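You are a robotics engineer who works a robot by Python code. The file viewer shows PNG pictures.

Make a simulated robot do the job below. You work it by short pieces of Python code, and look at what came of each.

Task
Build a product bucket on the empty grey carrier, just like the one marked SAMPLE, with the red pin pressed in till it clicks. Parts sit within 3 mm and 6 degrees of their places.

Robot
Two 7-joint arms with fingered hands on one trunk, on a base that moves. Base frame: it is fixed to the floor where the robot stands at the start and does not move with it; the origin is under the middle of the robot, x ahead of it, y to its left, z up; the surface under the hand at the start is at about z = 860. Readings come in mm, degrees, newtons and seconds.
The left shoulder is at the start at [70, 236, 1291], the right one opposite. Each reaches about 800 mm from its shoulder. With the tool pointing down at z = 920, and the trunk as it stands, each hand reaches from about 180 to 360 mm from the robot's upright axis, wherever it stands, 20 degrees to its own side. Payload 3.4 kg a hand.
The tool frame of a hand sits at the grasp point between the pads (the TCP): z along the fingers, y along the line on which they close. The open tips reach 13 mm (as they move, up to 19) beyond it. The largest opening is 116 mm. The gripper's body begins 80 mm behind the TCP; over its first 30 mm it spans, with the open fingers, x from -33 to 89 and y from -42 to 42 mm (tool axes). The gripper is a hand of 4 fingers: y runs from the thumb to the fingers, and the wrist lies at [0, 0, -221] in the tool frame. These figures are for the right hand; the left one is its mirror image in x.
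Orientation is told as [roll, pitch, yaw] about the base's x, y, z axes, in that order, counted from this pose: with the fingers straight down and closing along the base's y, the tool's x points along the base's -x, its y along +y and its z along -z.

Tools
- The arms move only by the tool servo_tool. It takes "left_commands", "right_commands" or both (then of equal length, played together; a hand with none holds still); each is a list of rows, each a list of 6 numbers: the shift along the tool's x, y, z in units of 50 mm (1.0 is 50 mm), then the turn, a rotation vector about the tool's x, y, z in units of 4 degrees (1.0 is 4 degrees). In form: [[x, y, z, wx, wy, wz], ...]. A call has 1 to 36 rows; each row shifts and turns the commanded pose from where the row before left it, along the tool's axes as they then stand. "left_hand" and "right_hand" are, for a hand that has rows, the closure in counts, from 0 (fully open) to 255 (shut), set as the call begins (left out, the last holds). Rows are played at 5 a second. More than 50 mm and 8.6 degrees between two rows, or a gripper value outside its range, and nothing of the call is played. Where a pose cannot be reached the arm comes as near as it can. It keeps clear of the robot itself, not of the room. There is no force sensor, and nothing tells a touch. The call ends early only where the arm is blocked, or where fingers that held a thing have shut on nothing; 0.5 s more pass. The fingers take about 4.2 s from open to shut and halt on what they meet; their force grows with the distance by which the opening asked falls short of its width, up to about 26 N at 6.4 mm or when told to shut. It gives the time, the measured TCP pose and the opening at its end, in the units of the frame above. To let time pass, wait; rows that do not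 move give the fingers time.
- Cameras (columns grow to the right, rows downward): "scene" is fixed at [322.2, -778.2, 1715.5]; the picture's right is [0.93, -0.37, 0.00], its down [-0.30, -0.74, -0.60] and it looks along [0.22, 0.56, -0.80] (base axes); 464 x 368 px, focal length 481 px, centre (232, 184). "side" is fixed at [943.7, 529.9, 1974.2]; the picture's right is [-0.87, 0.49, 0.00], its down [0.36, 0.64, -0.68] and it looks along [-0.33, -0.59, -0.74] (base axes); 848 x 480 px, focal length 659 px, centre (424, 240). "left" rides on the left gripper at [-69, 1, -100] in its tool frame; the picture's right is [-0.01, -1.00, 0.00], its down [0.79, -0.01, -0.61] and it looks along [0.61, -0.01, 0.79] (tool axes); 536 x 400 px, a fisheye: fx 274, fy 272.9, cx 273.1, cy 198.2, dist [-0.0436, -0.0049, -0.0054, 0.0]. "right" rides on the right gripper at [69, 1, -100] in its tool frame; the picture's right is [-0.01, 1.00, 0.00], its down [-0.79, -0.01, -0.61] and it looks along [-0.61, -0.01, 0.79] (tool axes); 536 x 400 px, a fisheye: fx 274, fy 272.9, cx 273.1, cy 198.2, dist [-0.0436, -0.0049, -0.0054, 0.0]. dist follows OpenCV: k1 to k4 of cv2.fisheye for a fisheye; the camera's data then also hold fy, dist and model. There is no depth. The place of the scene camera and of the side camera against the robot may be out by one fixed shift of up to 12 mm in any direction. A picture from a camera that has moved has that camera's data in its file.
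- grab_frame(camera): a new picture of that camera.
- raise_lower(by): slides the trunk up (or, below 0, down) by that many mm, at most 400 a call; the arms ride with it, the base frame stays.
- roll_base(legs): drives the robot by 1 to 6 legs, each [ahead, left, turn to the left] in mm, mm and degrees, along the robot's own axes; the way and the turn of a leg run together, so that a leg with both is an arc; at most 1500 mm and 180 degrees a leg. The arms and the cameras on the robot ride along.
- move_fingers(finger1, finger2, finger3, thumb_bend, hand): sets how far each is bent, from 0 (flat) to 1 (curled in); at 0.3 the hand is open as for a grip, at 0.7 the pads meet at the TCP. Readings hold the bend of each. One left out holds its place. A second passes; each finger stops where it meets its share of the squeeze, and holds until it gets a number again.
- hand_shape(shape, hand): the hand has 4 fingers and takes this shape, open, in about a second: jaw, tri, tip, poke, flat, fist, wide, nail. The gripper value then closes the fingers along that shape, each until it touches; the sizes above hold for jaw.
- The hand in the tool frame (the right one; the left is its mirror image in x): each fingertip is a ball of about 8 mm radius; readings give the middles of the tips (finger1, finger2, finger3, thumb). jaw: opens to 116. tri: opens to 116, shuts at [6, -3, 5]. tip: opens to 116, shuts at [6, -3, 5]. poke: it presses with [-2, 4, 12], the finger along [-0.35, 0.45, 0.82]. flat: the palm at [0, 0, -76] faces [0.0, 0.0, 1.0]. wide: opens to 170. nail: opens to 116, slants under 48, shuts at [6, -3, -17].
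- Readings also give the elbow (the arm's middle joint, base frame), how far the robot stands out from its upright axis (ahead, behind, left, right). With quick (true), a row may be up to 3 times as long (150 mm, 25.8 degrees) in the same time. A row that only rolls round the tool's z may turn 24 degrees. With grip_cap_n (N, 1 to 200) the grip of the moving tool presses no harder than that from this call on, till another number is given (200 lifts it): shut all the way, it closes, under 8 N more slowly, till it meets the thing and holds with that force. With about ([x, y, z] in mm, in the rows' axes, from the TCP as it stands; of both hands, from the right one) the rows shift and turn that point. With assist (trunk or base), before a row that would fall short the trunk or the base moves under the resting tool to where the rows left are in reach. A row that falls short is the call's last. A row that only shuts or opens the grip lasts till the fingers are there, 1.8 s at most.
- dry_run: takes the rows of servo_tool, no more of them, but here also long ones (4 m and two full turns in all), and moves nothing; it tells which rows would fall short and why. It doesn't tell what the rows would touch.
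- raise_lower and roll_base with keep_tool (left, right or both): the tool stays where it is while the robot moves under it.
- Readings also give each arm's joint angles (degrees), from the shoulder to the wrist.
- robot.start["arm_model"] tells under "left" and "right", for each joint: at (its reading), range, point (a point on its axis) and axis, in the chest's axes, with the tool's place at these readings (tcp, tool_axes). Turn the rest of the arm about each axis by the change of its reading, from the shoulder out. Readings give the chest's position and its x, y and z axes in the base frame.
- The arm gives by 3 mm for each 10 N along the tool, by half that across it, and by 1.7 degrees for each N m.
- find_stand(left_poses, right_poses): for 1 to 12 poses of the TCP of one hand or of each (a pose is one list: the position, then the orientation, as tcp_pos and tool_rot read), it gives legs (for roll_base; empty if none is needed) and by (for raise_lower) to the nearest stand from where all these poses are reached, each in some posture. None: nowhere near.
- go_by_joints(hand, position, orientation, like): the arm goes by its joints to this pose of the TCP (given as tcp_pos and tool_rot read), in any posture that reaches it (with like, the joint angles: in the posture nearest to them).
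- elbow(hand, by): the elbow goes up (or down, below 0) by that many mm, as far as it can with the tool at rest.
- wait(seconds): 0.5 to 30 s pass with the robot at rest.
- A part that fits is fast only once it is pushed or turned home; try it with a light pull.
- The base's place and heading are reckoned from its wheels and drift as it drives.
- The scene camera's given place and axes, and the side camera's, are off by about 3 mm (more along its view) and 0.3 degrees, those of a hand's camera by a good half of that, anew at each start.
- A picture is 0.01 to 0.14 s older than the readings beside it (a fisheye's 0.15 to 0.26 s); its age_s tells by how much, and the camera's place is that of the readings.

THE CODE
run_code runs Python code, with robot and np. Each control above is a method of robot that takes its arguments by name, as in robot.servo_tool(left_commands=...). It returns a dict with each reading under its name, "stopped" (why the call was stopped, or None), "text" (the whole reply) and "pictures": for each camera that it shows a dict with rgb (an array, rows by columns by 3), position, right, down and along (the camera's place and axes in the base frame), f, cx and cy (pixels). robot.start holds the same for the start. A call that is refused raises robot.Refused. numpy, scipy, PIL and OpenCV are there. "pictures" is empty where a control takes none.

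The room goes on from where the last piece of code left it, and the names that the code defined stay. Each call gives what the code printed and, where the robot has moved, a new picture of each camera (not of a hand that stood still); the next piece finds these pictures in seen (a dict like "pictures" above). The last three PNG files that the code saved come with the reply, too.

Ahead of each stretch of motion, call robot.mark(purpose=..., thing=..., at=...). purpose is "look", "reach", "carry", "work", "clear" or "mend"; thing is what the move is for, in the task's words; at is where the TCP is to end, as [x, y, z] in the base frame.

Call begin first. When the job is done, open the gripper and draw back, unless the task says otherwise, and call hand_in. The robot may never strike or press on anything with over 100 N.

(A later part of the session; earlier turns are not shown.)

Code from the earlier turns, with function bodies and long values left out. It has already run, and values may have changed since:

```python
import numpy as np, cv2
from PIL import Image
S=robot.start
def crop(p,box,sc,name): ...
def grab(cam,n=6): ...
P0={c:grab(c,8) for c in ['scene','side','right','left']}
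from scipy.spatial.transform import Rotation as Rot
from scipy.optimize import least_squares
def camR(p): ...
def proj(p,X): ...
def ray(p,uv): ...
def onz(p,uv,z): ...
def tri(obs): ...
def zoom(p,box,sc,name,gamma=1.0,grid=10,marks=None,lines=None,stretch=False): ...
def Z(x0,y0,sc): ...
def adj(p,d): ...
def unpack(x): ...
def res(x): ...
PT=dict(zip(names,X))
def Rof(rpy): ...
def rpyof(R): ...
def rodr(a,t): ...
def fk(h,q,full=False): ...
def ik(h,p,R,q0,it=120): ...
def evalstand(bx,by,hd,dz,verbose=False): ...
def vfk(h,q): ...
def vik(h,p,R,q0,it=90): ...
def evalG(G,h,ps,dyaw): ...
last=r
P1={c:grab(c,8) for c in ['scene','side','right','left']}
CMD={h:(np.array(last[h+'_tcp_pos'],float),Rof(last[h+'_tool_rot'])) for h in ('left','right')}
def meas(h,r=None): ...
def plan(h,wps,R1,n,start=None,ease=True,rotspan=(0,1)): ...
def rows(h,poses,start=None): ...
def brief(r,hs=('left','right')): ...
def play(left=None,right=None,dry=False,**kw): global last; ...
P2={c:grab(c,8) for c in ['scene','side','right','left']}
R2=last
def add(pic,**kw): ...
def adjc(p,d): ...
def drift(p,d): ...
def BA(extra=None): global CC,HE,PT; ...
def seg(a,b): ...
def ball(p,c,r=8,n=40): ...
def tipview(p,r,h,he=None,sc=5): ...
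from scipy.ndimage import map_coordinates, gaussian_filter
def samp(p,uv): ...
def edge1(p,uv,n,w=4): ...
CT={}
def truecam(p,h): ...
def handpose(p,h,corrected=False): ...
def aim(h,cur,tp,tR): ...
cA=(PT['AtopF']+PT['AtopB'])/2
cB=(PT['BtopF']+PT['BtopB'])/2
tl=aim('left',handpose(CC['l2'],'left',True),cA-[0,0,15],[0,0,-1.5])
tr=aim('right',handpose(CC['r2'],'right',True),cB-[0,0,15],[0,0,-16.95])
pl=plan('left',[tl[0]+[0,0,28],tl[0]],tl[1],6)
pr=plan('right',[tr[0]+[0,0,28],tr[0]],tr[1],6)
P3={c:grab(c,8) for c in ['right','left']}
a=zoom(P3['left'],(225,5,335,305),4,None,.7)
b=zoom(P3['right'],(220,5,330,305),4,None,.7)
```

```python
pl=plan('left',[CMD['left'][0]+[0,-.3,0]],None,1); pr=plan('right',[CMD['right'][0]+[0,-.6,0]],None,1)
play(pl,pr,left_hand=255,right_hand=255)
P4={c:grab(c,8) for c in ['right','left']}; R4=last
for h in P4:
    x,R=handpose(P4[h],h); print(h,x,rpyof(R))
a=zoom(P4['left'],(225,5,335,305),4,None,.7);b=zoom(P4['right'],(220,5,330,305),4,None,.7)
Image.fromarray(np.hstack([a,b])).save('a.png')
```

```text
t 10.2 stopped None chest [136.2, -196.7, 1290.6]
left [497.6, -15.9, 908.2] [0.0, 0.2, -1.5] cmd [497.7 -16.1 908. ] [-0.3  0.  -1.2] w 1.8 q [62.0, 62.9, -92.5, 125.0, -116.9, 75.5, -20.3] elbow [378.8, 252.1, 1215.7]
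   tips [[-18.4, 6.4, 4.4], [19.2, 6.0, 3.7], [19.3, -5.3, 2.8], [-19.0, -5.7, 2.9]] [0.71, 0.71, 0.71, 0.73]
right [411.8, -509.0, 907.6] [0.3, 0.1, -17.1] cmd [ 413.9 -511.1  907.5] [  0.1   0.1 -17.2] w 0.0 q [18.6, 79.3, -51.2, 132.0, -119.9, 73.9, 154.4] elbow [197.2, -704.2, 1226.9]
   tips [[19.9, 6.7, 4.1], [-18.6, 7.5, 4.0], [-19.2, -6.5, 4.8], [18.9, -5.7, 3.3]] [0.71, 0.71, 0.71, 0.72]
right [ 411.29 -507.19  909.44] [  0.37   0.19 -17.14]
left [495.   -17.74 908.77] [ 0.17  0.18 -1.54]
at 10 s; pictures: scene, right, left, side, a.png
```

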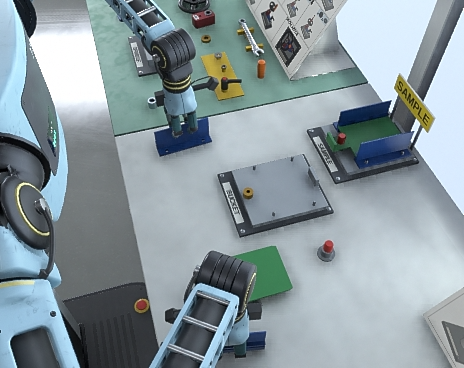

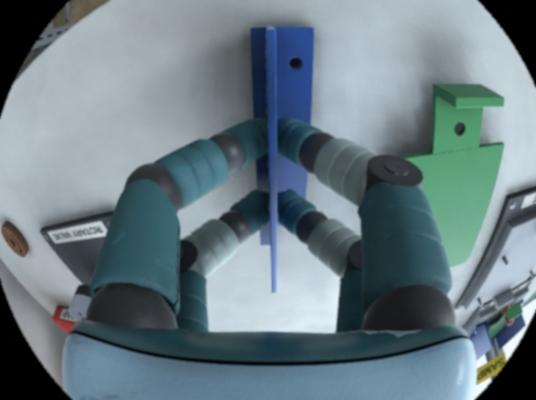

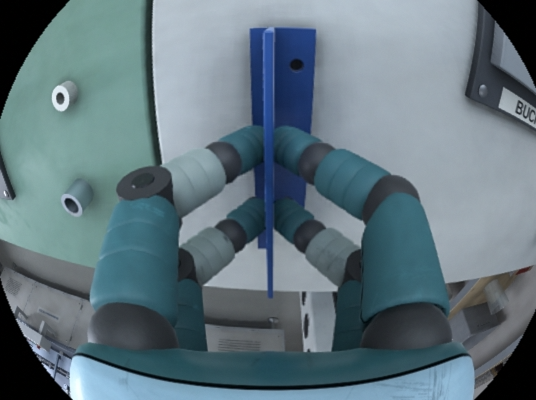

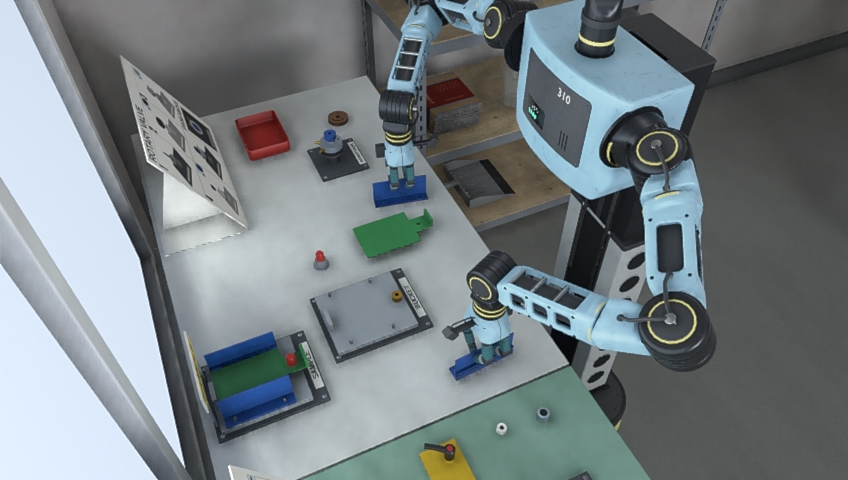

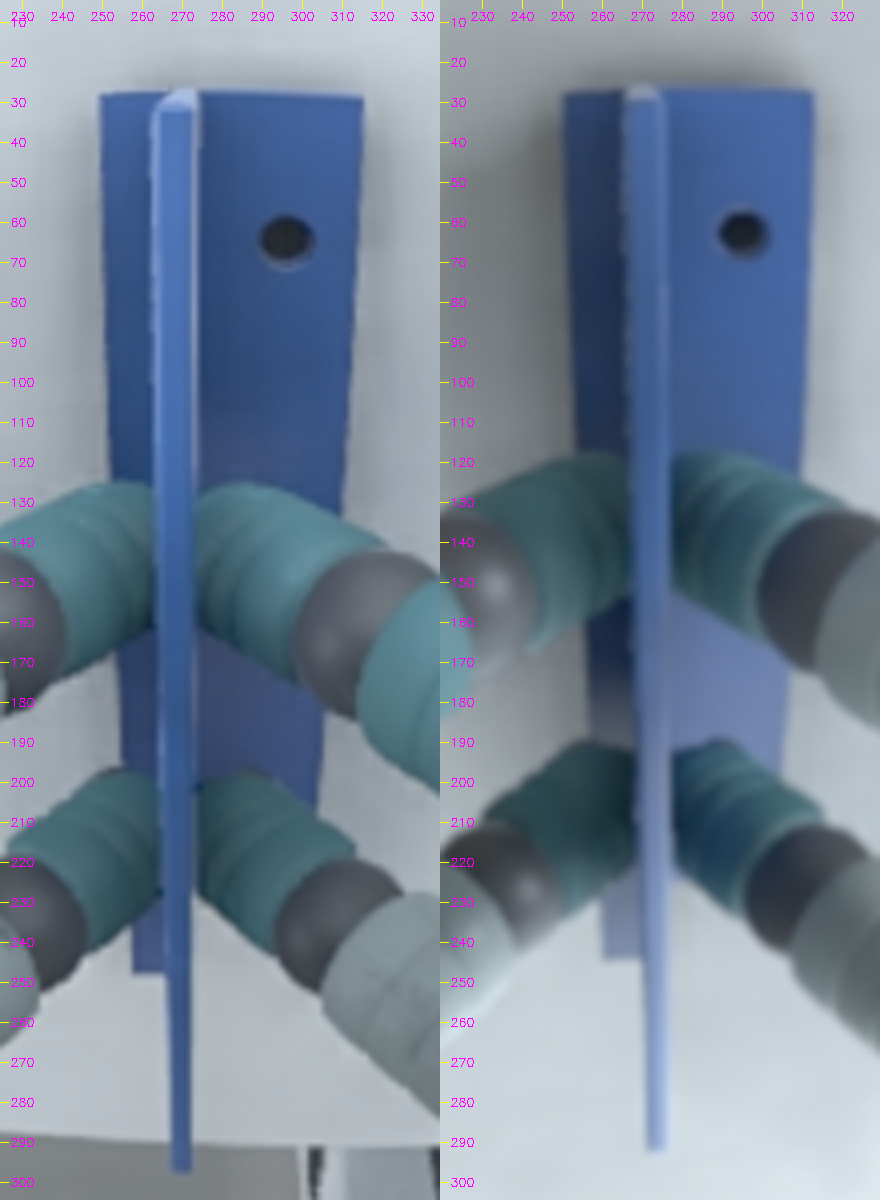

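```python
YAW=-5.3; ex=np.array([np.cos(np.radians(YAW)),np.sin(np.radians(YAW)),0]); ey=np.array([-ex[1],ex[0],0]); ez=np.array([0,0,1.])
tl=aim('left',handpose(P4['left'],'left'),[648.4,-262,953],[0,0,YAW])
p0=CMD['left'][0]
pl=plan('left',[p0+[1,-2,25],p0+[35,-55,58],tl[0]+[-25,45,14],tl[0]],tl[1],16,rotspan=(.1,.9))
r=play(pl,dry=True)
if 'every row is in reach' in r['text']:
    robot.mark(purpose="carry",thing="blue side wall onto the carrier's right pegs",at=[648,-284,929])
    play(pl)
    P5={c:grab(c,8) for c in ['left','scene','side']}
    x,R=handpose(P5['left'],'left'); print(x,rpyof(R))
    zoom(P5['left'],(225,5,385,305),4,'a.png',.7)
```

```text
every row is in reach
left fingertips at the last pose, as now bent (base frame): [[671.0, -257.0, 948.0], [633.0, -254.0, 949.0], [632.0, -266.0, 949.0], [669.0, -269.0, 949.0]]
{'left_commands': (np.float64(29.1), np.float64(0.4))}
t 14.7 stopped None chest [138.0, -198.1, 1290.2]
left [652.0, -262.3, 952.8] [-0.5, -0.1, -5.1] cmd [ 651.1 -260.4  952.2] [-0.5 -0.1 -4.9] w 1.8 q [73.0, 3.8, -85.6, 61.3, -106.2, 84.1, -32.1] elbow [488.6, -1.7, 1211.9]
   tips [[-18.4, 6.4, 4.4], [19.2, 6.0, 3.7], [19.3, -5.3, 2.8], [-19.0, -5.7, 2.9]] [0.71, 0.71, 0.71, 0.73]
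[ 649.03 -262.74  954.16] [-0.46 -0.09 -5.07]
at 15 s; pictures: scene, left, side, a.png
```

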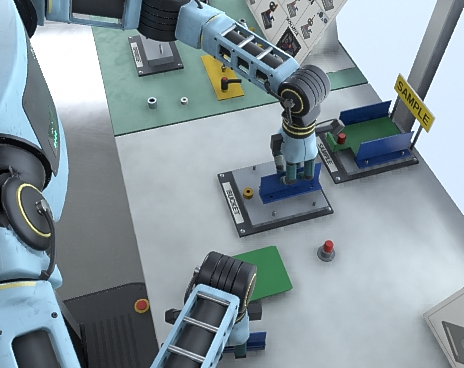

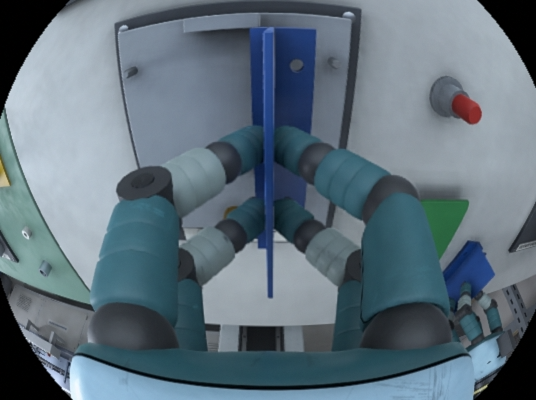

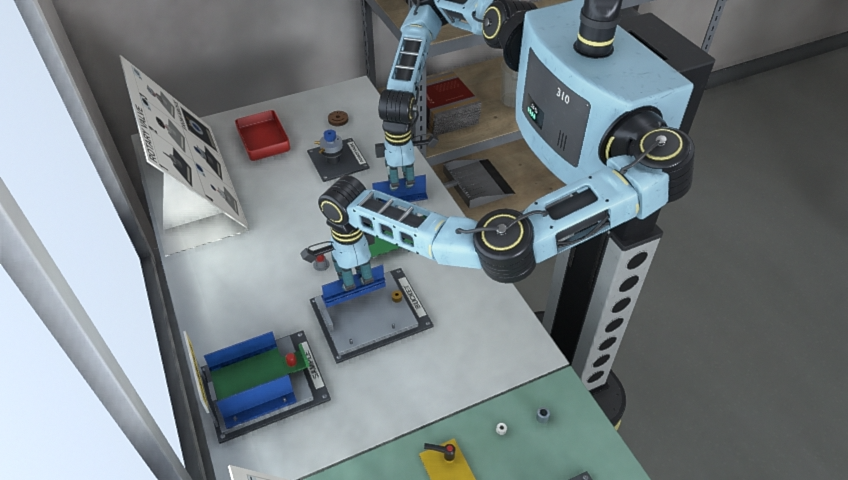

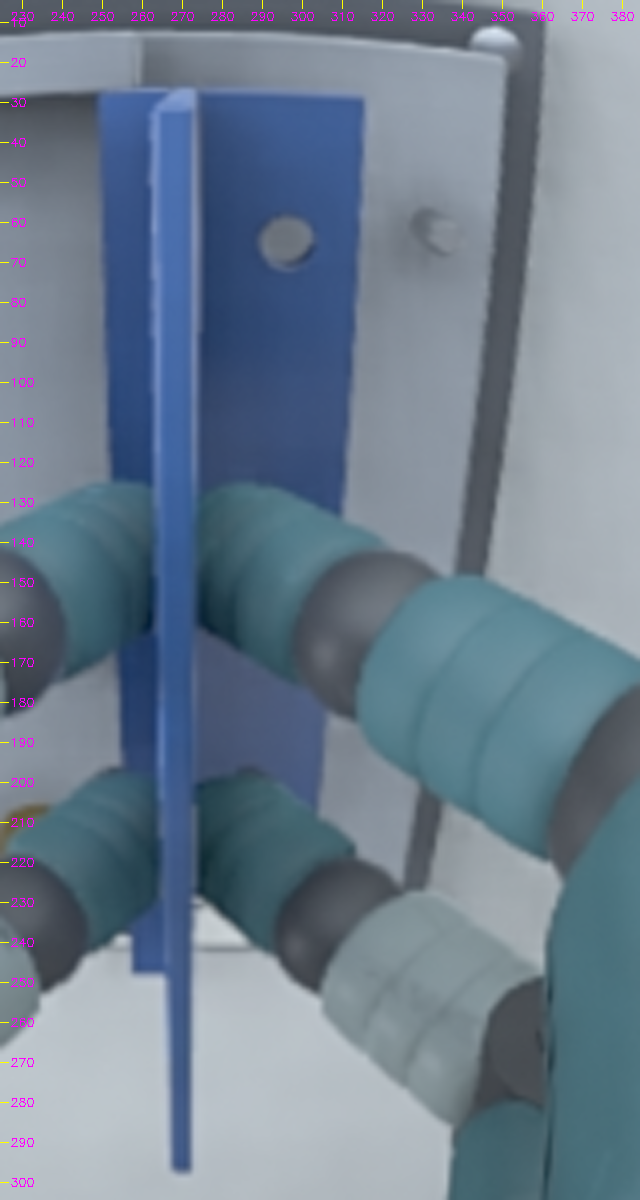

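```python
def T6(x): return np.array(x[:3]),Rot.from_euler('xyz',x[3:6],degrees=True).as_matrix()
def segp(a,b,n): 
    a=np.array(a,float);b=np.array(b,float); t=(np.arange(n)+.5)/n; d=(b-a)/np.linalg.norm(b-a)
    return a+np.outer(t,b-a),np.tile(d,(n,1))
def circp(c,r,n,a0=0,a1=360):
    t=np.radians(a0+(np.arange(n)+.5)/n*(a1-a0)); return np.array(c,float)+r*np.c_[np.cos(t),np.sin(t),0*t],np.c_[-np.sin(t),np.cos(t),0*t]
def cat(L): return np.vstack([a for a,b in L]),np.vstack([b for a,b in L])
def findedges(p,X,Tn,w=3,gmin=1.0,mask=None):
    uv=proj(p,X); t=proj(p,X+.2*Tn)-uv; t/=np.linalg.norm(t,axis=1)[:,None]; n=np.c_[-t[:,1],t[:,0]]; E=uv.copy(); ok=np.zeros(len(X),bool); H,W=p['rgb'].shape[:2]
    for i in range(len(X)):
        if not(2<uv[i,0]<W-3 and 2<uv[i,1]<H-3): continue
        if mask is not None and mask[int(uv[i,1]),int(uv[i,0])]: continue
        e,g=edge1(p,uv[i],n[i],w)
        if e is not None and g>gmin: E[i]=e; ok[i]=True
    return E,n,ok
def efit(views,x0,sig,ws=(4,2.5,2),gmin=.8,show=True):
    # views: list of (pic, fn(x)->(X,T) world, mask)
    x0=np.array(x0,float); sig=np.array(sig,float); x=x0.copy()
    for w in ws:
        D=[findedges(p,*fn(x),w,gmin,m) for p,fn,m in views]
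        def f(y):
            xx=x0+y*sig
            return np.concatenate([y]+[(((proj(p,fn(xx)[0])-E)*n).sum(1)/.3)[ok] for (p,fn,m),(E,n,ok) in zip(views,D)])
        s=least_squares(f,(x-x0)/sig,loss='soft_l1',diff_step=None); x=x0+s.x*sig
    cov=np.linalg.inv(s.jac.T@s.jac)
    if show: print('fit',x,'\n  sd',np.sqrt(np.diag(cov))*sig,'n',len(s.fun)-len(x),'med px %.2f'%(np.median(np.abs(s.fun[len(x):]))*.3))
    return x
# wall frame: +x away from the hand camera, +y toward the foot
WD=np.array([1.5,62,21.5,5,12.4,3.3,8.5,24,65.])
def wallpts(d,held=False):
    t,H,wf,tf,yh,r,wr,zr,l=d
    L=[segp([-l+3,wf,tf],[-15 if held is not False else l-3,wf,tf],12),segp([-l+3,-wr,zr],[-20 if held is not False else l-3,-wr,zr],12),
       segp([-l,5,tf],[-l,wf-2,tf],5),segp([-l,-wr+1.5,zr],[-l,-4,zr],2),segp([l,-wr+1.8,zr],[l,-4.5,zr],3),segp([l,-.4,H],[l,.4,H],3),
       segp([25,t,H],[l-3,t,H],8),segp([25,-t,H],[l-3,-t,H],8),circp([-45,yh,tf],r,16)]
    if held is False: L+=[circp([45,yh,tf],r,12),segp([l,5,tf],[l,wf-2,tf],5)]
    else: L+=[segp([55,-wr,zr],[l-2,-wr,zr],3),segp([28,wf,tf],[38,wf,tf],4),segp([6,-wr,zr],[20,-wr,zr],4)]
    return cat(L)
def place(x,PTn):
    p,R=T6(x); return PTn[0]@R.T+p,PTn[1]@R.T
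ZT=862.2
def wf(k,held): return lambda x:place(np.r_[x[9+4*k:12+4*k],0,0,x[12+4*k]],wallpts(x[:9],held))
x=efit([(truecam(P2['left'],'left'),wf(0,False),None),(truecam(P3['left'],'left'),wf(0,True),None),(truecam(P2['right'],'right'),wf(1,False),None),(truecam(P3['right'],'right'),wf(1,True),None)],
  np.r_[WD,cA[0],cA[1],ZT,178.5,cB[0],cB[1],ZT,-16.9],[.5,.3,1,1,1,.5,1,2,.05]+[3,3,3,1]*2)
WD=x[:9]
q=truecam(P5['left'],'left')
xw=efit([(q,lambda x:place(x,wallpts(WD,True)),None)],[650,-262.7,907,0,0,174.9],[3,3,3,2,2,2])
zoom(q,(110,0,370,110),4,'a.png',.7,marks=np.vstack([proj(q,np.array(list(PT.values()))),proj(q,place(xw,wallpts(WD,True))[0])]))
a=zoom(q,(318,46,352,80),14,None,1,stretch=True);b=zoom(q,(116,54,150,88),14,None,1,stretch=True)
Image.fromarray(np.hstack([b,a])).save('b.png')
zoom(q,(420,65,495,135),12,'c.png',.7)
```

```text
fit [   0.02   61.9    21.21    7.19   12.4     2.97    8.17   24.26   64.61  494.57  -17.89  861.72  177.83  411.93 -508.24  862.32  -16.64] 
  sd [0.05 0.31 0.13 0.4  0.12 0.05 0.11 0.37 0.12 0.12 0.08 0.37 0.08 0.13 0.09 0.42 0.07] n 330 med px 0.60
fit [ 650.53 -262.89  909.42   -0.7     2.3   175.61] 
  sd [0.13 0.09 0.24 0.15 0.22 0.07] n 80 med px 0.22
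at 15 s; pictures: a.png, b.png, c.png
```

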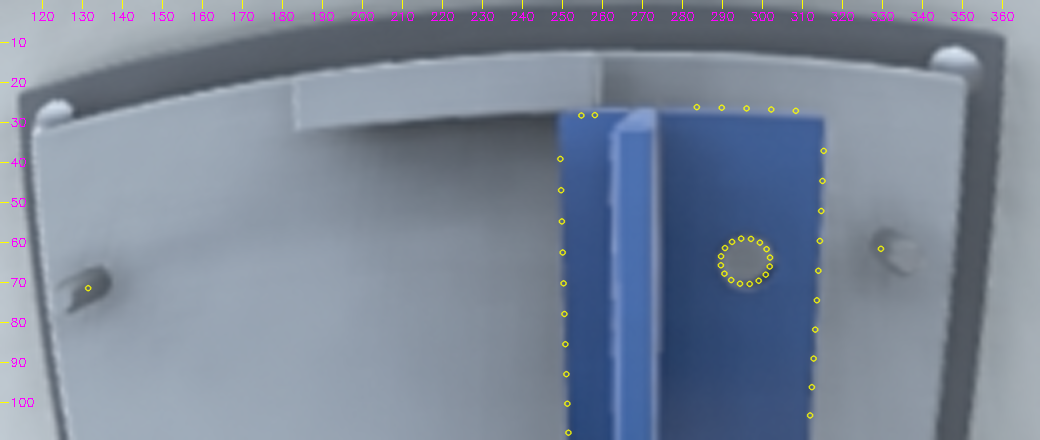

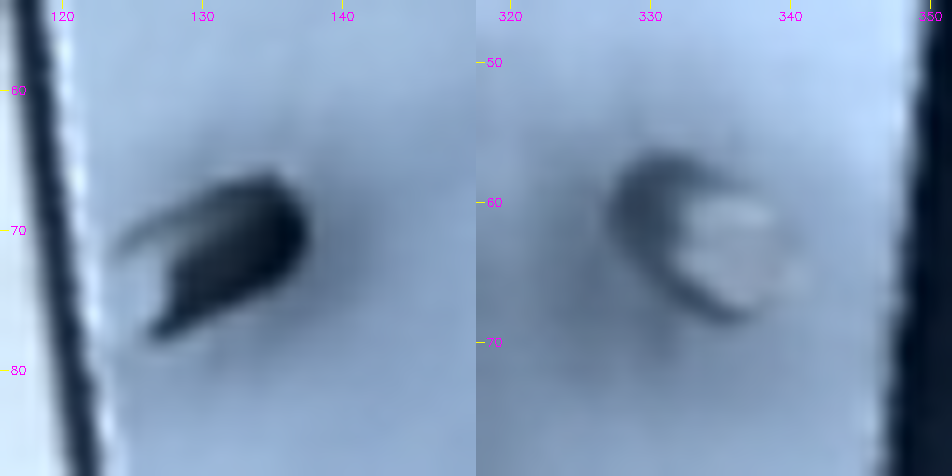

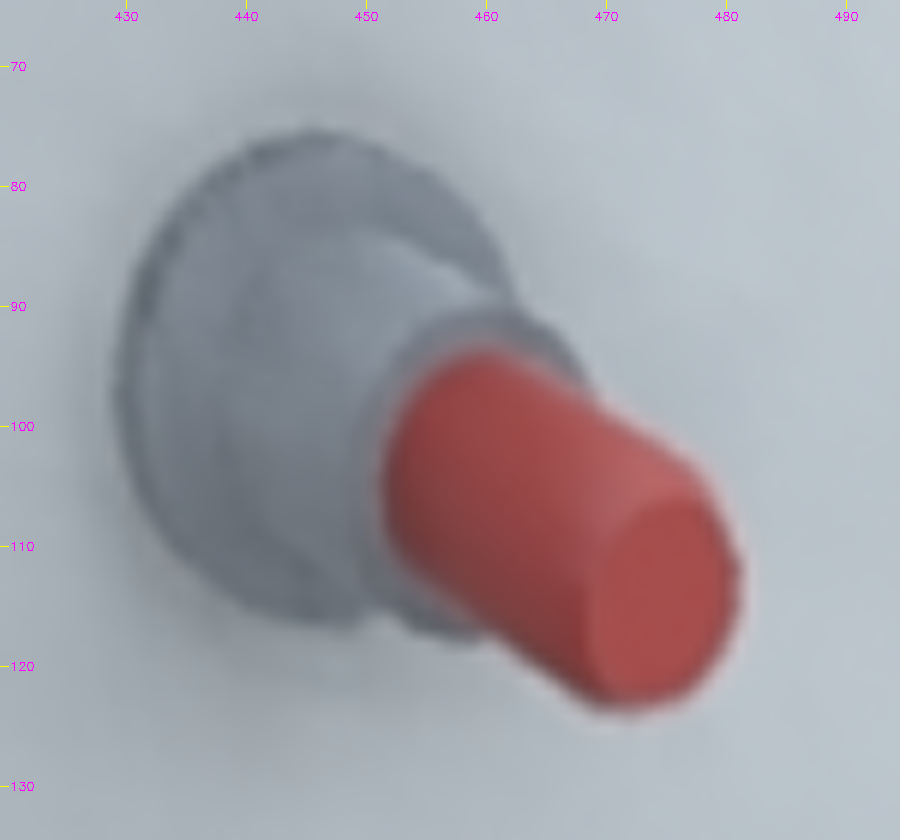

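```python
def wallkp(d):
    t,H,wf,tf,yh,r,wr,zr,l=d
    return {'hN':[-45,yh,tf],'hF':[45,yh,tf],'fN':[-l,wf,tf],'fF':[l,wf,tf],'rN':[-l,-wr,zr],'rF':[l,-wr,zr],'tNa':[-l,-t,H],'tNb':[-l,t,H],'tFa':[l,-t,H],'tFb':[l,t,H]}
za=Z(250,15,8); zb=Z(250,150,8); zc=Z(243,17,8); zd=Z(243,150,8); zl=Z(225,5,4); zr_=lambda a,b:Z(220,5,4)(a-440,b)
KP={'l2':dict(hN=za(356,286),fN=za(470,79),rN=za(101,69),tNa=za(192,67),tNb=za(246,67),hF=zb(328,103),fF=zb(404,263),rF=zb(116,371),tFa=zb(187,634),tFb=zb(219,634)),
'r2':dict(hN=zc(357,290),fN=zc(461,83),rN=zc(94,85),hF=zd(334,101),fF=zd(412,260),rF=zd(128,360),tFa=zd(186,618),tFb=zd(218,618)),
'l3':dict(hN=zl(300,249),fN=zl(378,108),rN=zl(120,102),tNa=zl(186,121),tNb=zl(225,121),rF=zl(137,973),tFa=zl(177,1171),tFb=zl(198,1171)),
'r3':dict(hN=zr_(733,229),fN=zr_(801,86),rN=zr_(545,91),rF=zr_(603,960),tFa=zr_(645,1150),tFb=zr_(666,1150)),
'l5':dict(hN=zl(287,242),fN=zl(365,97),rN=zl(99,94),tNa=zl(157,108),tNb=zl(194,108),rF=zl(132,973),tFa=zl(171,1173),tFb=zl(192,1173))}
KC={'l2':truecam(P2['left'],'left'),'l3':truecam(P3['left'],'left'),'r2':truecam(P2['right'],'right'),'r3':truecam(P3['right'],'right'),'l5':truecam(P5['left'],'left')}
WD0=np.array([1.5,62,21.5,5,12.4,3.2,8.5,24,65.])
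x0=np.r_[WD0,cA[0],cA[1],ZT,178.5,cB[0],cB[1],ZT,-16.9]; sg=np.array([.5,1,1,1,1,.01,1,2,.3]+[3,3,3,1]*2)
def kres(p,kp,pose,d):
    P_,R=T6(pose); K=wallkp(d)
    return np.concatenate([proj(p,R@np.array(K[n])+P_)[0]-uv for n,uv in kp.items()])
def f(y):
    x=x0+y*sg; out=[y]
    for k in ('l2','l3','r2','r3'):
        j=9 if k[0]=='l' else 13
        out.append(kres(KC[k],KP[k],np.r_[x[j:j+3],0,0,x[j+3]],x[:9])/.3)
    return np.concatenate(out)
s=least_squares(f,np.zeros(17)); x=x0+s.x*sg; print(x,s.cost); 
for k in ('l2','l3','r2','r3'):
    j=9 if k[0]=='l' else 13
    print(k,kres(KC[k],KP[k],np.r_[x[j:j+3],0,0,x[j+3]],x[:9]))
WD=x[:9]
for k in KP:
    j=9 if k[0]=='l' else 13; p0_=np.r_[x[j:j+3],0,0,x[j+3]] if k!='l5' else np.array([650,-262.7,907,0,0,174.9])
    s=least_squares(lambda y:kres(KC[k],KP[k],y,WD),p0_); print(k,s.x,np.std(s.fun))
```

```text
[   1.44   61.39   21.07    5.65   12.3     3.2     8.58   23.52   65.11  493.57  -17.98  861.6   178.24  412.62 -507.99  862.06  -16.51] 532.2229393994644
l2 [ 1.91  0.96  1.37  0.71  2.39  0.61  3.58  0.99  2.94  1.1   0.92 -0.08  0.63  0.47  1.24 -0.79  1.42 -0.74  1.62 -0.72]
l3 [-1.7   0.85 -1.71 -0.16 -1.35  0.14 -2.07 -1.31 -1.69 -1.16 -1.48  0.62 -1.34  0.21 -1.45  0.27]
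r2 [-0.11 -0.84  0.02 -1.07  0.47 -1.3   0.78 -0.81  0.66 -0.5   0.86 -0.67  1.55 -0.71  1.67 -0.7 ]
r3 [-0.72  1.65 -0.05  1.04  0.16  0.66 -1.42  0.26 -1.24  0.8  -1.36  0.74]
l2 [494.24 -16.96 862.98   0.23   0.14 178.48] 0.24207630803552935
r2 [ 413.17 -508.41  862.18    0.59    0.43  -16.75] 0.1292502660342534
l3 [493.86 -18.83 861.84   0.17   0.6  178.36] 0.23300387256448774
r3 [ 412.44 -507.18  861.72    0.54   -0.33  -16.  ] 0.223367740418319
l5 [ 649.39 -263.5   907.95    0.99    0.89  175.4 ] 0.26814116764939644
at 15 s; pictures: none, as the robot has not moved
```

```python
def polymask(polys,holes=()):
    m=np.zeros((400,536),np.uint8)
    for p in polys: cv2.fillPoly(m,[np.array(p,np.int32)],1)
    for p in holes: cv2.fillPoly(m,[np.array(p,np.int32)],0)
    yy,xx=np.mgrid[:400,:536]; m[np.hypot(xx-273,yy-198)>279]=1
    return m
# refit wall dims with a free pose per picture
ks=list(KP); poses0=[[494.2,-17,863,0,0,178.5],[413,-508.4,862,0,0,-16.7],[493.9,-18.8,862,0,0,178.4],[412.4,-507.2,862,0,0,-16],[649.4,-263.5,908,0,0,175.4]]
x0=np.r_[WD0,np.ravel(poses0)]; sg=np.array([.5,1,1,1,1,.01,1,2,.1]+[3,3,1,.5,.5,1]*4+[3,3,3,2,2,2])
s=least_squares(lambda y:np.concatenate([y]+[kres(KC[k],KP[k],(x0+y*sg)[9+6*i:15+6*i],(x0+y*sg)[:9])/.25 for i,k in enumerate(ks)]),np.zeros(len(x0)))
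x=x0+s.x*sg; WD=x[:9]; print(WD,s.cost,x[9:].reshape(-1,6)); xw=x[-6:]
# carrier: xf,xr,hw,bxf,bxr,bhw,bz,px,py,pr,ph,bushx,bushz,bushR,bushr,stopz,stopx,stophw
CD=np.array([-95,71,75,-123,79,83,-12,45,64,2.5,12,-80,13.5,10,3.3,21,65,20])
def carlines(d):
    xf,xr,hw,bxf,bxr,bhw,bz,px,py,pr,ph,bx,bzz,bR,br,sz,sx,sh=d; L=[]
    def rect(x0,x1,w,z): 
        c=[[x0,-w,z],[x1,-w,z],[x1,w,z],[x0,w,z],[x0,-w,z]]; return np.vstack([np.linspace(c[i],c[i+1],20) for i in range(4)])
    L+=[rect(xf,xr,hw,0),rect(bxf,bxr,bhw,bz),rect(sx,xr,sh,sz)]
    cl=lambda c,r:np.vstack([circp(c,r,24)[0]]*2)[:25]
    for a in(-1,1):
        for b in(-1,1): L+=[cl([a*px,b*py,0],pr),cl([a*px,b*py,ph],pr)]
    return L+[cl([bx,0,bzz],bR),cl([bx,0,bzz],br)]
def pl_(p,x,L):
    P_,R=T6(x); return [proj(p,l@R.T+P_) for l in L]
XC=np.array([650.9,-234.6,882.3,0,0,-5.3])
zoom(KC['l5'],(110,0,370,250),4,'a.png',.7,lines=pl_(KC['l5'],XC,carlines(CD)))
zoom(CC['l1'],(135,0,290,100),7,'b.png',.8,lines=pl_(CC['l1'],XC,carlines(CD)))
zoom(CC['r2'],(450,155,536,280),8,'c.png',.8,lines=pl_(CC['r2'],XC,carlines(CD)))
```

```text
[ 1.39 61.6  21.52  5.22 12.69  3.2   8.39 23.81 64.88] 18.604823643406274 [[ 494.26  -16.59  863.09   -0.1    -0.09  178.46]
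 [ 413.08 -508.8   862.16    0.18   -0.12  -16.77]
 [ 493.96  -18.51  861.76   -0.13    0.47  178.36]
 [ 412.18 -507.52  861.78    0.12   -0.29  -16.02]
 [ 649.52 -263.18  907.87    0.67    0.77  175.4 ]]
at 15 s; pictures: a.png, b.png, c.png
```

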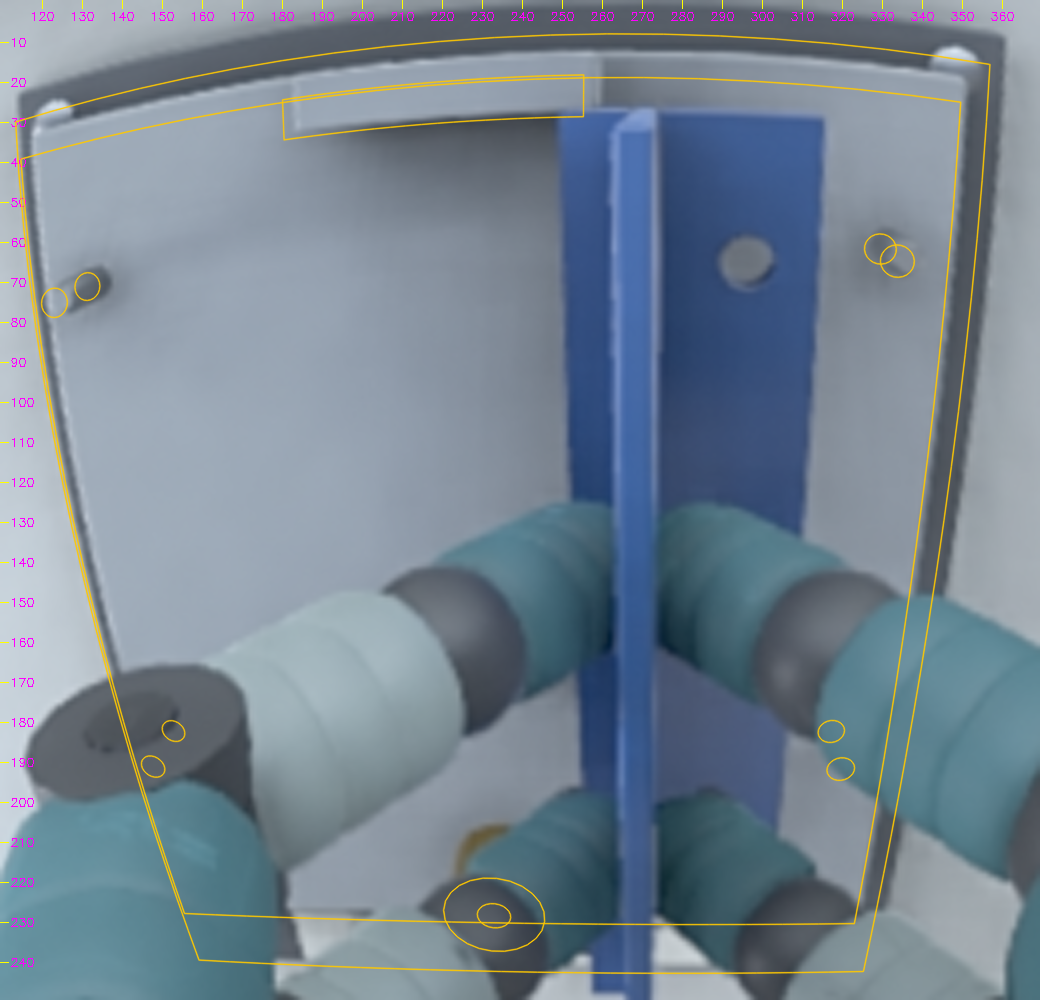

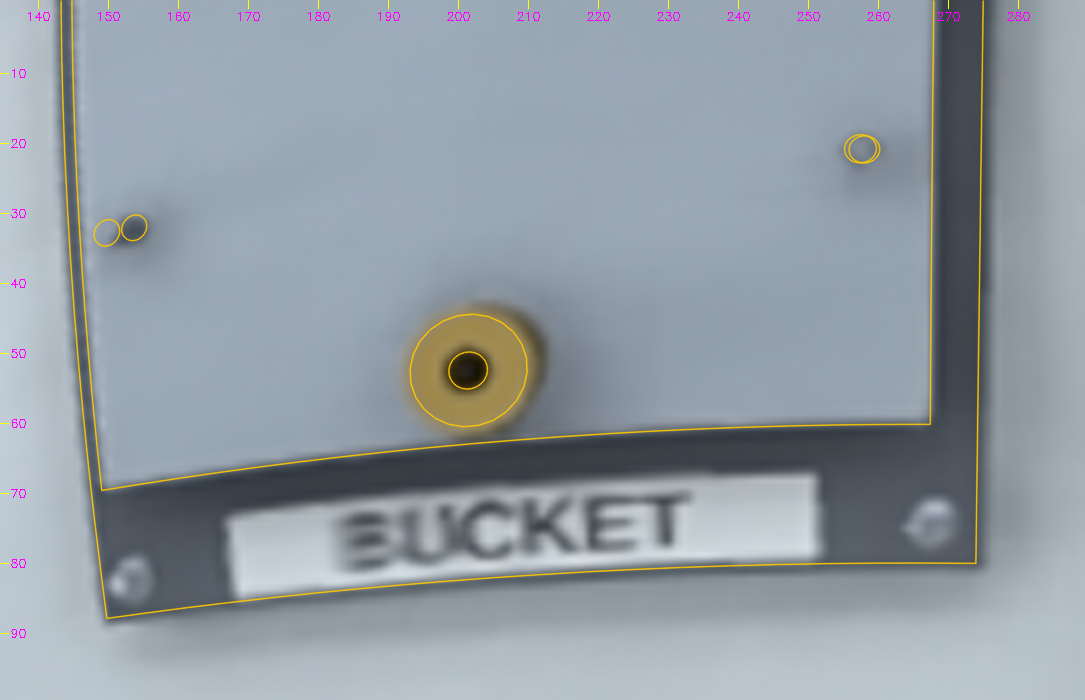

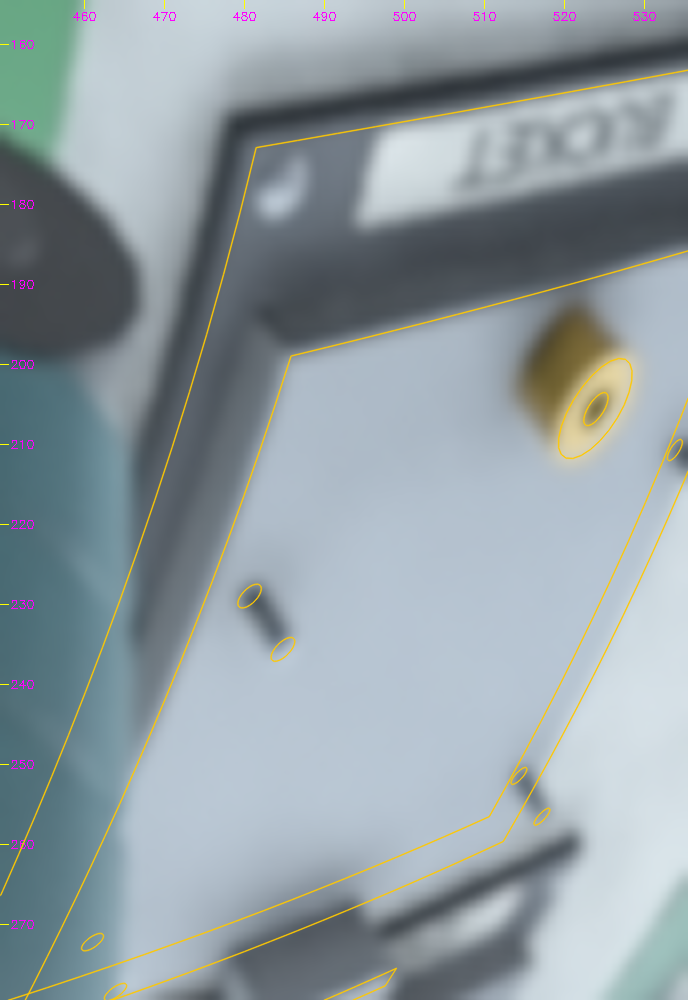

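```python
CD=np.array([-95,73,75,-123,81,83,-12,45,64,2.5,12,-80,13.5,11,3.3,21,65,20])
ML=polymask([[(246,24),(319,24),(314,130),(330,138),(392,166),(425,185),(450,300),(480,345),(480,400),(65,400),(65,345),(88,270),(112,168),(160,160),(236,122),(249,120)]],
            [[(310,190),(322,202),(340,216),(336,224),(326,222),(318,210),(310,204)],[(184,220),(200,208),(206,222),(200,226),(190,234),(184,234)]])
def carpts(d):
    xf,xr,hw,bxf,bxr,bhw,bz=d[:7]
    return cat([segp([xf+3,-hw,0],[xr-8,-hw,0],50),segp([xf+3,hw,0],[xr-8,hw,0],30),segp([xr,-hw+8,0],[xr,-26,0],10),segp([xr,32,0],[xr,hw-10,0],10),segp([xf,-hw+3,0],[xf,hw-3,0],40),
      segp([bxf+3,-bhw,bz],[bxr-3,-bhw,bz],50),segp([bxf+3,bhw,bz],[bxr-3,bhw,bz],30),segp([bxr,-bhw+3,bz],[bxr,bhw-3,bz],20)])
q=KC['l5']
def cd(x): d=CD.copy(); d[[1,2,4,5]]+=x[6:10]; return d
x=efit([(q,lambda x:place(x,carpts(cd(x))),ML)],np.r_[XC+[1,-1.3,0,0,0,0],0,0,0,0],[2,2,1.5,.4,.4,.6,.01,.2,.5,.4],ws=(2,1.5,1.5))
xc5=x[:6]; P_,R=T6(xc5)
for uv,zz in [((133.96,69.8),0),((124.7,74.3),12),((331.1,60.5),0),((336.3,63.7),12)]:
    o,d=ray(q,uv); o=R.T@(o-P_); d=R.T@d; print(o+d*(zz-o[2])/d[2])
def rel(xw,xc):
    Pw,Rw=T6(xw); Pc,Rc=T6(xc); K=wallkp(WD)
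    for n in ('hN','hF'): print(n,Rc.T@(Rw@(np.array(K[n])*[1,1,0])+Pw-Pc))
    print('rot',Rot.from_matrix(Rc.T@Rw).as_euler('xyz',degrees=True))
rel(xw,xc5)
xw2=efit([(q,lambda x:place(x,wallpts(WD,True)),None)],xw,[3,3,3,2,2,2],ws=(1.5,1.5)); rel(xw2,xc5)
zoom(q,(240,0,370,305),4,'a.png',.7,lines=pl_(q,xc5,carlines(cd(x))),marks=proj(q,place(xw2,wallpts(WD,True))[0]))
def walllines(d):
    t,H,wf,tf,yh,r,wr,zr,l=d
    prof=[[-t,H],[t,H],[t,tf],[wf,tf],[wf,0],[-wr,0],[-wr,zr],[-t,zr],[-t,H]]
    L=[np.array([[s*l,a,b] for a,b in prof]) for s in(-1,1)]+[np.linspace([-l,a,b],[l,a,b],15) for a,b in ([0,H],[wf,0],[-wr,0])]
    return L
a=zoom(CC['scene'],(252,155,335,225),7,None,.7,lines=pl_(CC['scene'],xw2,walllines(WD))) 
def fixed(p,c): q=dict(CC[c]); q['avg']=p['avg']; q['rgb']=p['rgb']; return q
a=zoom(fixed(P5['scene'],'scene'),(252,155,335,225),7,None,.7,lines=pl_(CC['scene'],xw2,walllines(WD)))
b=zoom(fixed(P5['side'],'side'),(312,250,395,320),7,None,.7,lines=pl_(CC['side'],xw2,walllines(WD)))
Image.fromarray(np.hstack([a,b])).save('b.png')
```

```text
fit [ 653.25 -233.84  886.08   -3.61   -0.05   -5.36    0.     -0.57    0.82   -0.07] 
  sd [0.05 0.13 0.29 0.18 0.1  0.03 0.01 0.14 0.09 0.14] n 132 med px 0.07
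[43.26 61.03  0.  ]
[43.06 61.17 12.  ]
[ 44.74 -64.18   0.  ]
[ 44.74 -65.28  12.  ]
hN [ 44.2  -42.97  19.85]
hF [-45.79 -44.09  18.63]
rot [  -2.94    0.77 -179.29]
fit [ 649.32 -263.32  907.51    0.95    0.42  175.52] 
  sd [0.1  0.05 0.17 0.09 0.22 0.05] n 80 med px 0.17
hN [ 44.04 -43.    19.27]
hF [-45.95 -44.35  18.6 ]
rot [  -2.66    0.42 -179.14]
at 15 s; pictures: a.png, b.png
```

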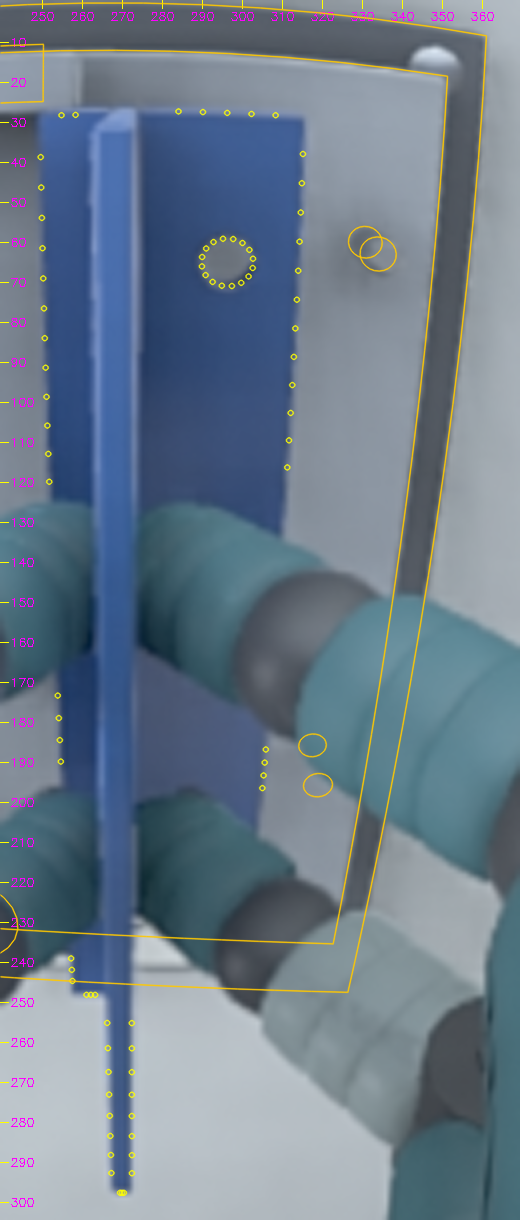

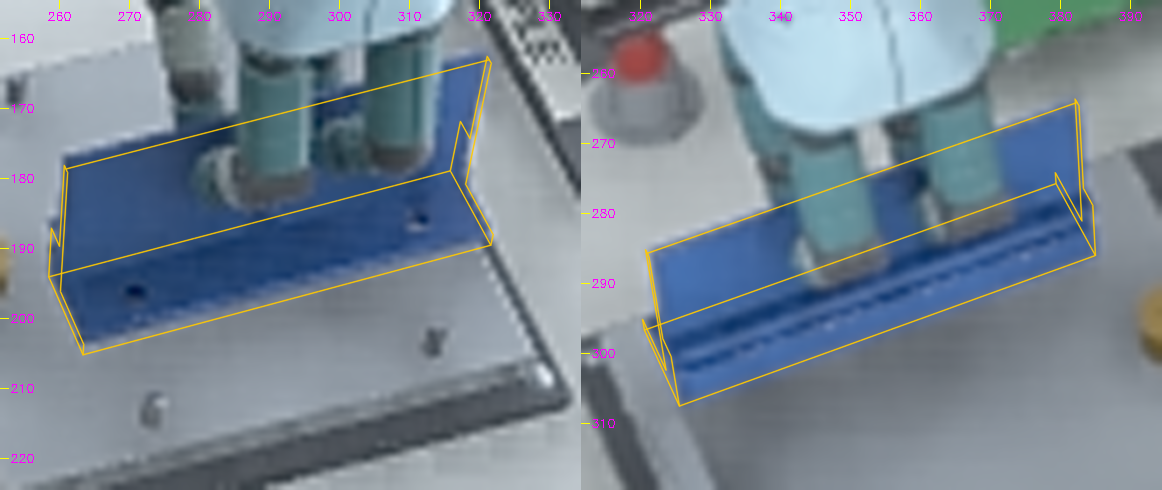

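```python
def edge1(p,uv,n,w=4,pol=0):
    s=np.arange(-w-2,w+2.01,.25); v=samp(p,uv+np.outer(s,n)); G=gaussian_filter(v,(2.,0),order=(1,0),mode='nearest')[8:-8]; s=s[8:-8]
    g=np.linalg.norm(G,axis=1) if pol==0 else pol*G[:,0]*1.7
    i=np.argmax(g)
    if i==0 or i==len(s)-1: return None,0
    den=g[i-1]-2*g[i]+g[i+1]; return uv+n*(s[i]+.25*.5*(g[i-1]-g[i+1])/den),g[i]
def findedges(p,X,Tn,w=3,gmin=1.0,mask=None):
    uv=proj(p,X); t=proj(p,X+.2*Tn)-uv; t/=np.linalg.norm(t,axis=1)[:,None]; n=np.c_[-t[:,1],t[:,0]]; E=uv.copy(); ok=np.zeros(len(X),bool); H,W=p['rgb'].shape[:2]
    for i in range(len(X)):
        if not(2<uv[i,0]<W-3 and 2<uv[i,1]<H-3): continue
        if mask is not None and mask[int(uv[i,1]),int(uv[i,0])]: continue
        e,g=edge1(p,uv[i],n[i],w,-1 if np.linalg.norm(Tn[i])>1.5 else 0)
        if e is not None and g>gmin: E[i]=e; ok[i]=True
    return E,n,ok
def segL(a,b,n): X,T=segp(a,b,n); return X,2*T   # brighter (red channel) on the left, seen from above
def carpts(d):
    xf,xr,hw,bxf,bxr,bhw,bz=d[:7]
    return cat([segL([xf+3,-hw,0],[xr-8,-hw,0],50),segL([xr-8,hw,0],[xf+3,hw,0],15),segL([xr,-hw+8,0],[xr,-26,0],10),segL([xr,32,0],[xr,hw-10,0],10),segL([xf,hw-3,0],[xf,-hw+3,0],40),
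      segL([bxr-3,-bhw,bz],[bxf+3,-bhw,bz],50),segL([bxf+3,bhw,bz],[bxr-3,bhw,bz],15),segL([bxr,bhw-3,bz],[bxr,-bhw+3,bz],20)])
def cd(x): d=CD.copy(); d[[1,2,4,5,0]]+=x[6:11]; return d
x=efit([(q,lambda x:place(x,carpts(cd(x))),ML)],np.r_[XC+[1,-1.3,0,0,0,0],1,0,1,0,0],[2,2,1.5,.2,.2,.6,1,.2,1,.4,.5],ws=(3,2,1.5))
xc5=x[:6]; P_,R=T6(xc5)
for uv,zz in [((133.96,69.8),0),((124.7,74.3),12),((331.1,60.5),0),((336.3,63.7),12)]:
    o,d=ray(q,uv); o=R.T@(o-P_); d=R.T@d; print(o+d*(zz-o[2])/d[2], onz(q,uv,882.3+zz))
rel(xw,xc5); rel(xw2,xc5)
zoom(q,(110,0,370,250),4,'a.png',.7,lines=pl_(q,xc5,carlines(cd(x))))
```

```text
fit [ 652.69 -236.05  881.11   -0.31   -0.16   -5.28    0.58   -0.27    1.84    1.39   -0.02] 
  sd [0.62 0.21 0.66 0.2  0.12 0.03 0.65 0.29 0.67 0.31 0.46] n 115 med px 0.09
[43.52 63.83  0.  ] [ 702.01 -177.26  882.3 ]
[43.33 64.71 12.  ] [ 701.89 -176.37  894.3 ]
[ 43.89 -63.78   0.  ] [ 690.64 -303.45  882.3 ]
[ 43.81 -64.37  12.  ] [ 690.49 -303.95  894.3 ]
hN [ 44.55 -39.6   27.18]
hF [-45.43 -40.66  26.22]
rot [   0.37    0.61 -179.32]
hN [ 44.39 -39.66  26.6 ]
hF [-45.6  -40.92  26.2 ]
rot [   0.64    0.26 -179.2 ]
at 15 s; pictures: a.png
```

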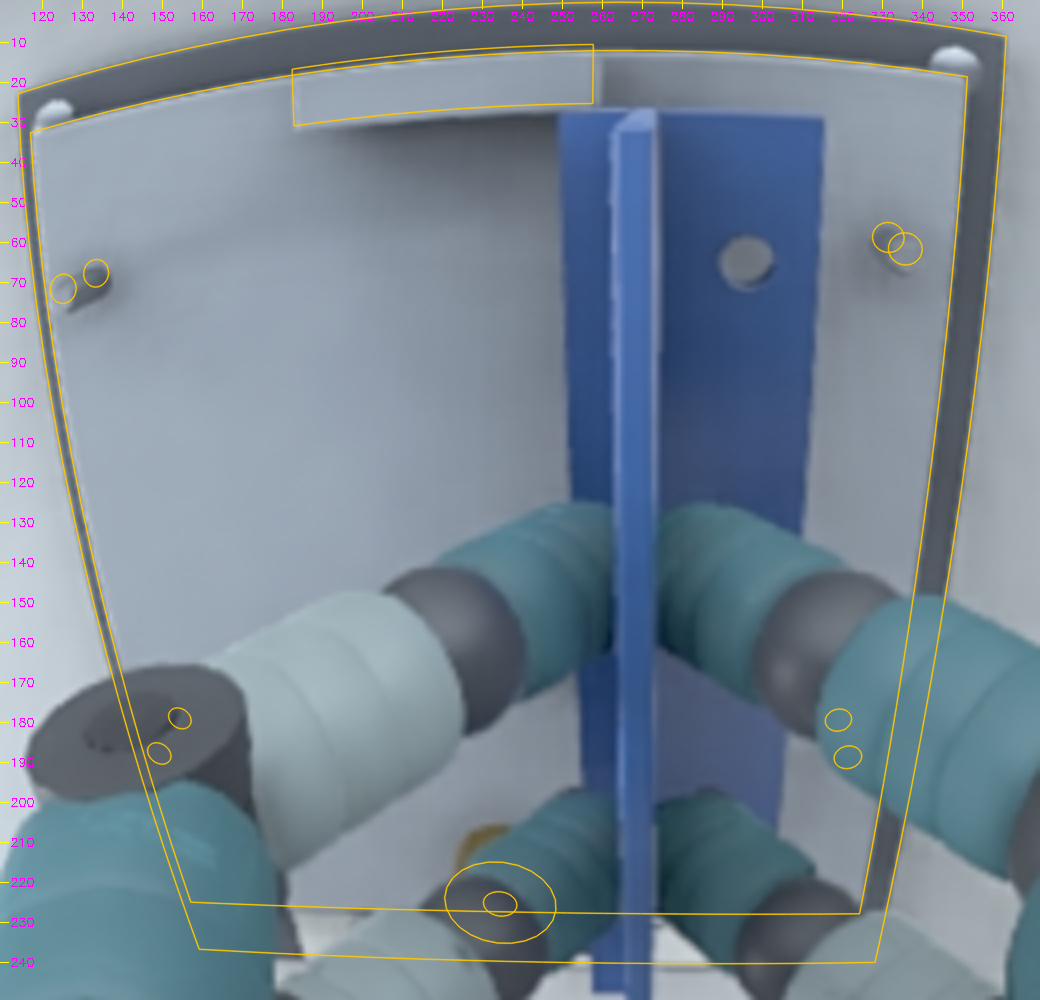

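```python
CD=np.array([-95,74.8,74.8,-124,84,84.3,-12,45,64,2.5,13,-80,13.5,11,3.3,21,66,20])
def fitcar(q,x0,mask,fn=carpts,show=True,ws=(3,2,1.5)):
    return efit([(q,lambda x:place(x,fn(CD)),mask)],np.r_[x0[:3],0,0,x0[5]],[2,2,1.5,.15,.15,.6],ws=ws,show=show)
xc5=fitcar(q,XC+[1,-1.3,0,0,0,0],ML); P_,R=T6(xc5)
for uv,zz in [((133.96,69.8),0),((124.7,74.3),13),((331.1,60.5),0),((336.3,63.7),13)]:
    o,d=ray(q,uv); o=R.T@(o-P_); d=R.T@d; print(o+d*(zz-o[2])/d[2])
xwm=(xw+xw2)/2; rel(xwm,xc5)
def incam(q,x):
    P_,R=T6(x); Rc=camR(q); return Rc@(P_-q['position']),Rc@R
def fromcam(q,T):
    Rc=camR(q); return np.r_[Rc.T@T[0]+q['position'],Rot.from_matrix(Rc.T@T[1]).as_euler('xyz',degrees=True)]
WA=incam(q,xwm)
def objaim(h,hp,xo,xc,want):
    # command pose that takes the held object from xo to 'want' in the carrier frame xc
    Po,Ro=T6(xo); Pc,Rc=T6(xc); Pw,Rw=T6(want); Pt=Pc+Rc@Pw; dR=Rc@Rw@Ro.T
    return CMD[h][0]+(Pt+dR@(hp[0]-Po)-hp[0]),dR@CMD[h][1]
tl=objaim('left',handpose(P5['left'],'left'),xwm,xc5,[0,-64+WD[4],16.5,0,0,180]); print(tl[0],rpyof(tl[1]))
pl=plan('left',[tl[0]+[0.5,6,5],tl[0]],tl[1],5)
play(pl)
P6={c:grab(c,8) for c in ['left','scene','side']}
q=truecam(P6['left'],'left'); print(handpose(P6['left'],'left')[0])
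ML2=polymask([[(246,24),(318,24),(313,130),(330,138),(392,166),(425,185),(450,300),(480,345),(480,400),(65,400),(65,345),(88,270),(112,168),(160,160),(236,122),(249,120)]])
xc6=fitcar(q,xc5,ML2); xw6=fromcam(q,WA); rel(xw6,xc6)
zoom(q,(80,0,345,250),4,'a.png',.7,lines=pl_(q,xc6,carlines(CD)))
a=zoom(q,(280,48,314,82),14,None,1,stretch=True);b=zoom(q,(280,48,314,82),14,None,1,stretch=True,lines=pl_(q,xc6,carlines(CD)))
Image.fromarray(np.hstack([a,b])).save('b.png')
```

```text
fit [ 651.48 -235.77  881.08   -0.6    -0.49   -5.25] 
  sd [0.05 0.12 0.13 0.18 0.11 0.04] n 115 med px 0.11
[44.77 63.69  0.  ]
[44.8  63.93 13.  ]
[ 45.17 -63.85   0.  ]
[ 45.32 -64.26  13.  ]
hN [ 45.84 -39.95  26.46]
hF [-44.15 -41.07  26.28]
rot [   0.21    0.11 -179.29]
[ 648.45 -283.97  942.67] [-0.25 -0.03 -5.66]
t 16.1 stopped None chest [138.0, -198.4, 1290.2]
left [647.8, -285.5, 943.8] [0.1, 0.1, -5.6] cmd [ 648.5 -284.   942.7] [-0.2 -0.  -5.7] w 1.8 q [72.6, -2.3, -86.5, 54.1, -106.7, 83.0, -33.4] elbow [482.5, -29.4, 1210.5]
   tips [[-18.4, 6.4, 4.4], [19.2, 6.0, 3.7], [19.3, -5.3, 2.8], [-19.0, -5.7, 2.9]] [0.71, 0.71, 0.71, 0.73]
[ 646.21 -284.81  944.45]
fit [ 651.   -237.29  880.36   -0.16   -0.07   -5.3 ] 
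  sd [0.05 0.11 0.24 0.17 0.14 0.05] n 84 med px 0.17
hN [ 45.04 -60.41  17.87]
hF [-44.95 -60.73  17.17]
rot [   0.15    0.44 -179.8 ]
at 16 s; pictures: scene, left, side, a.png, b.png
```

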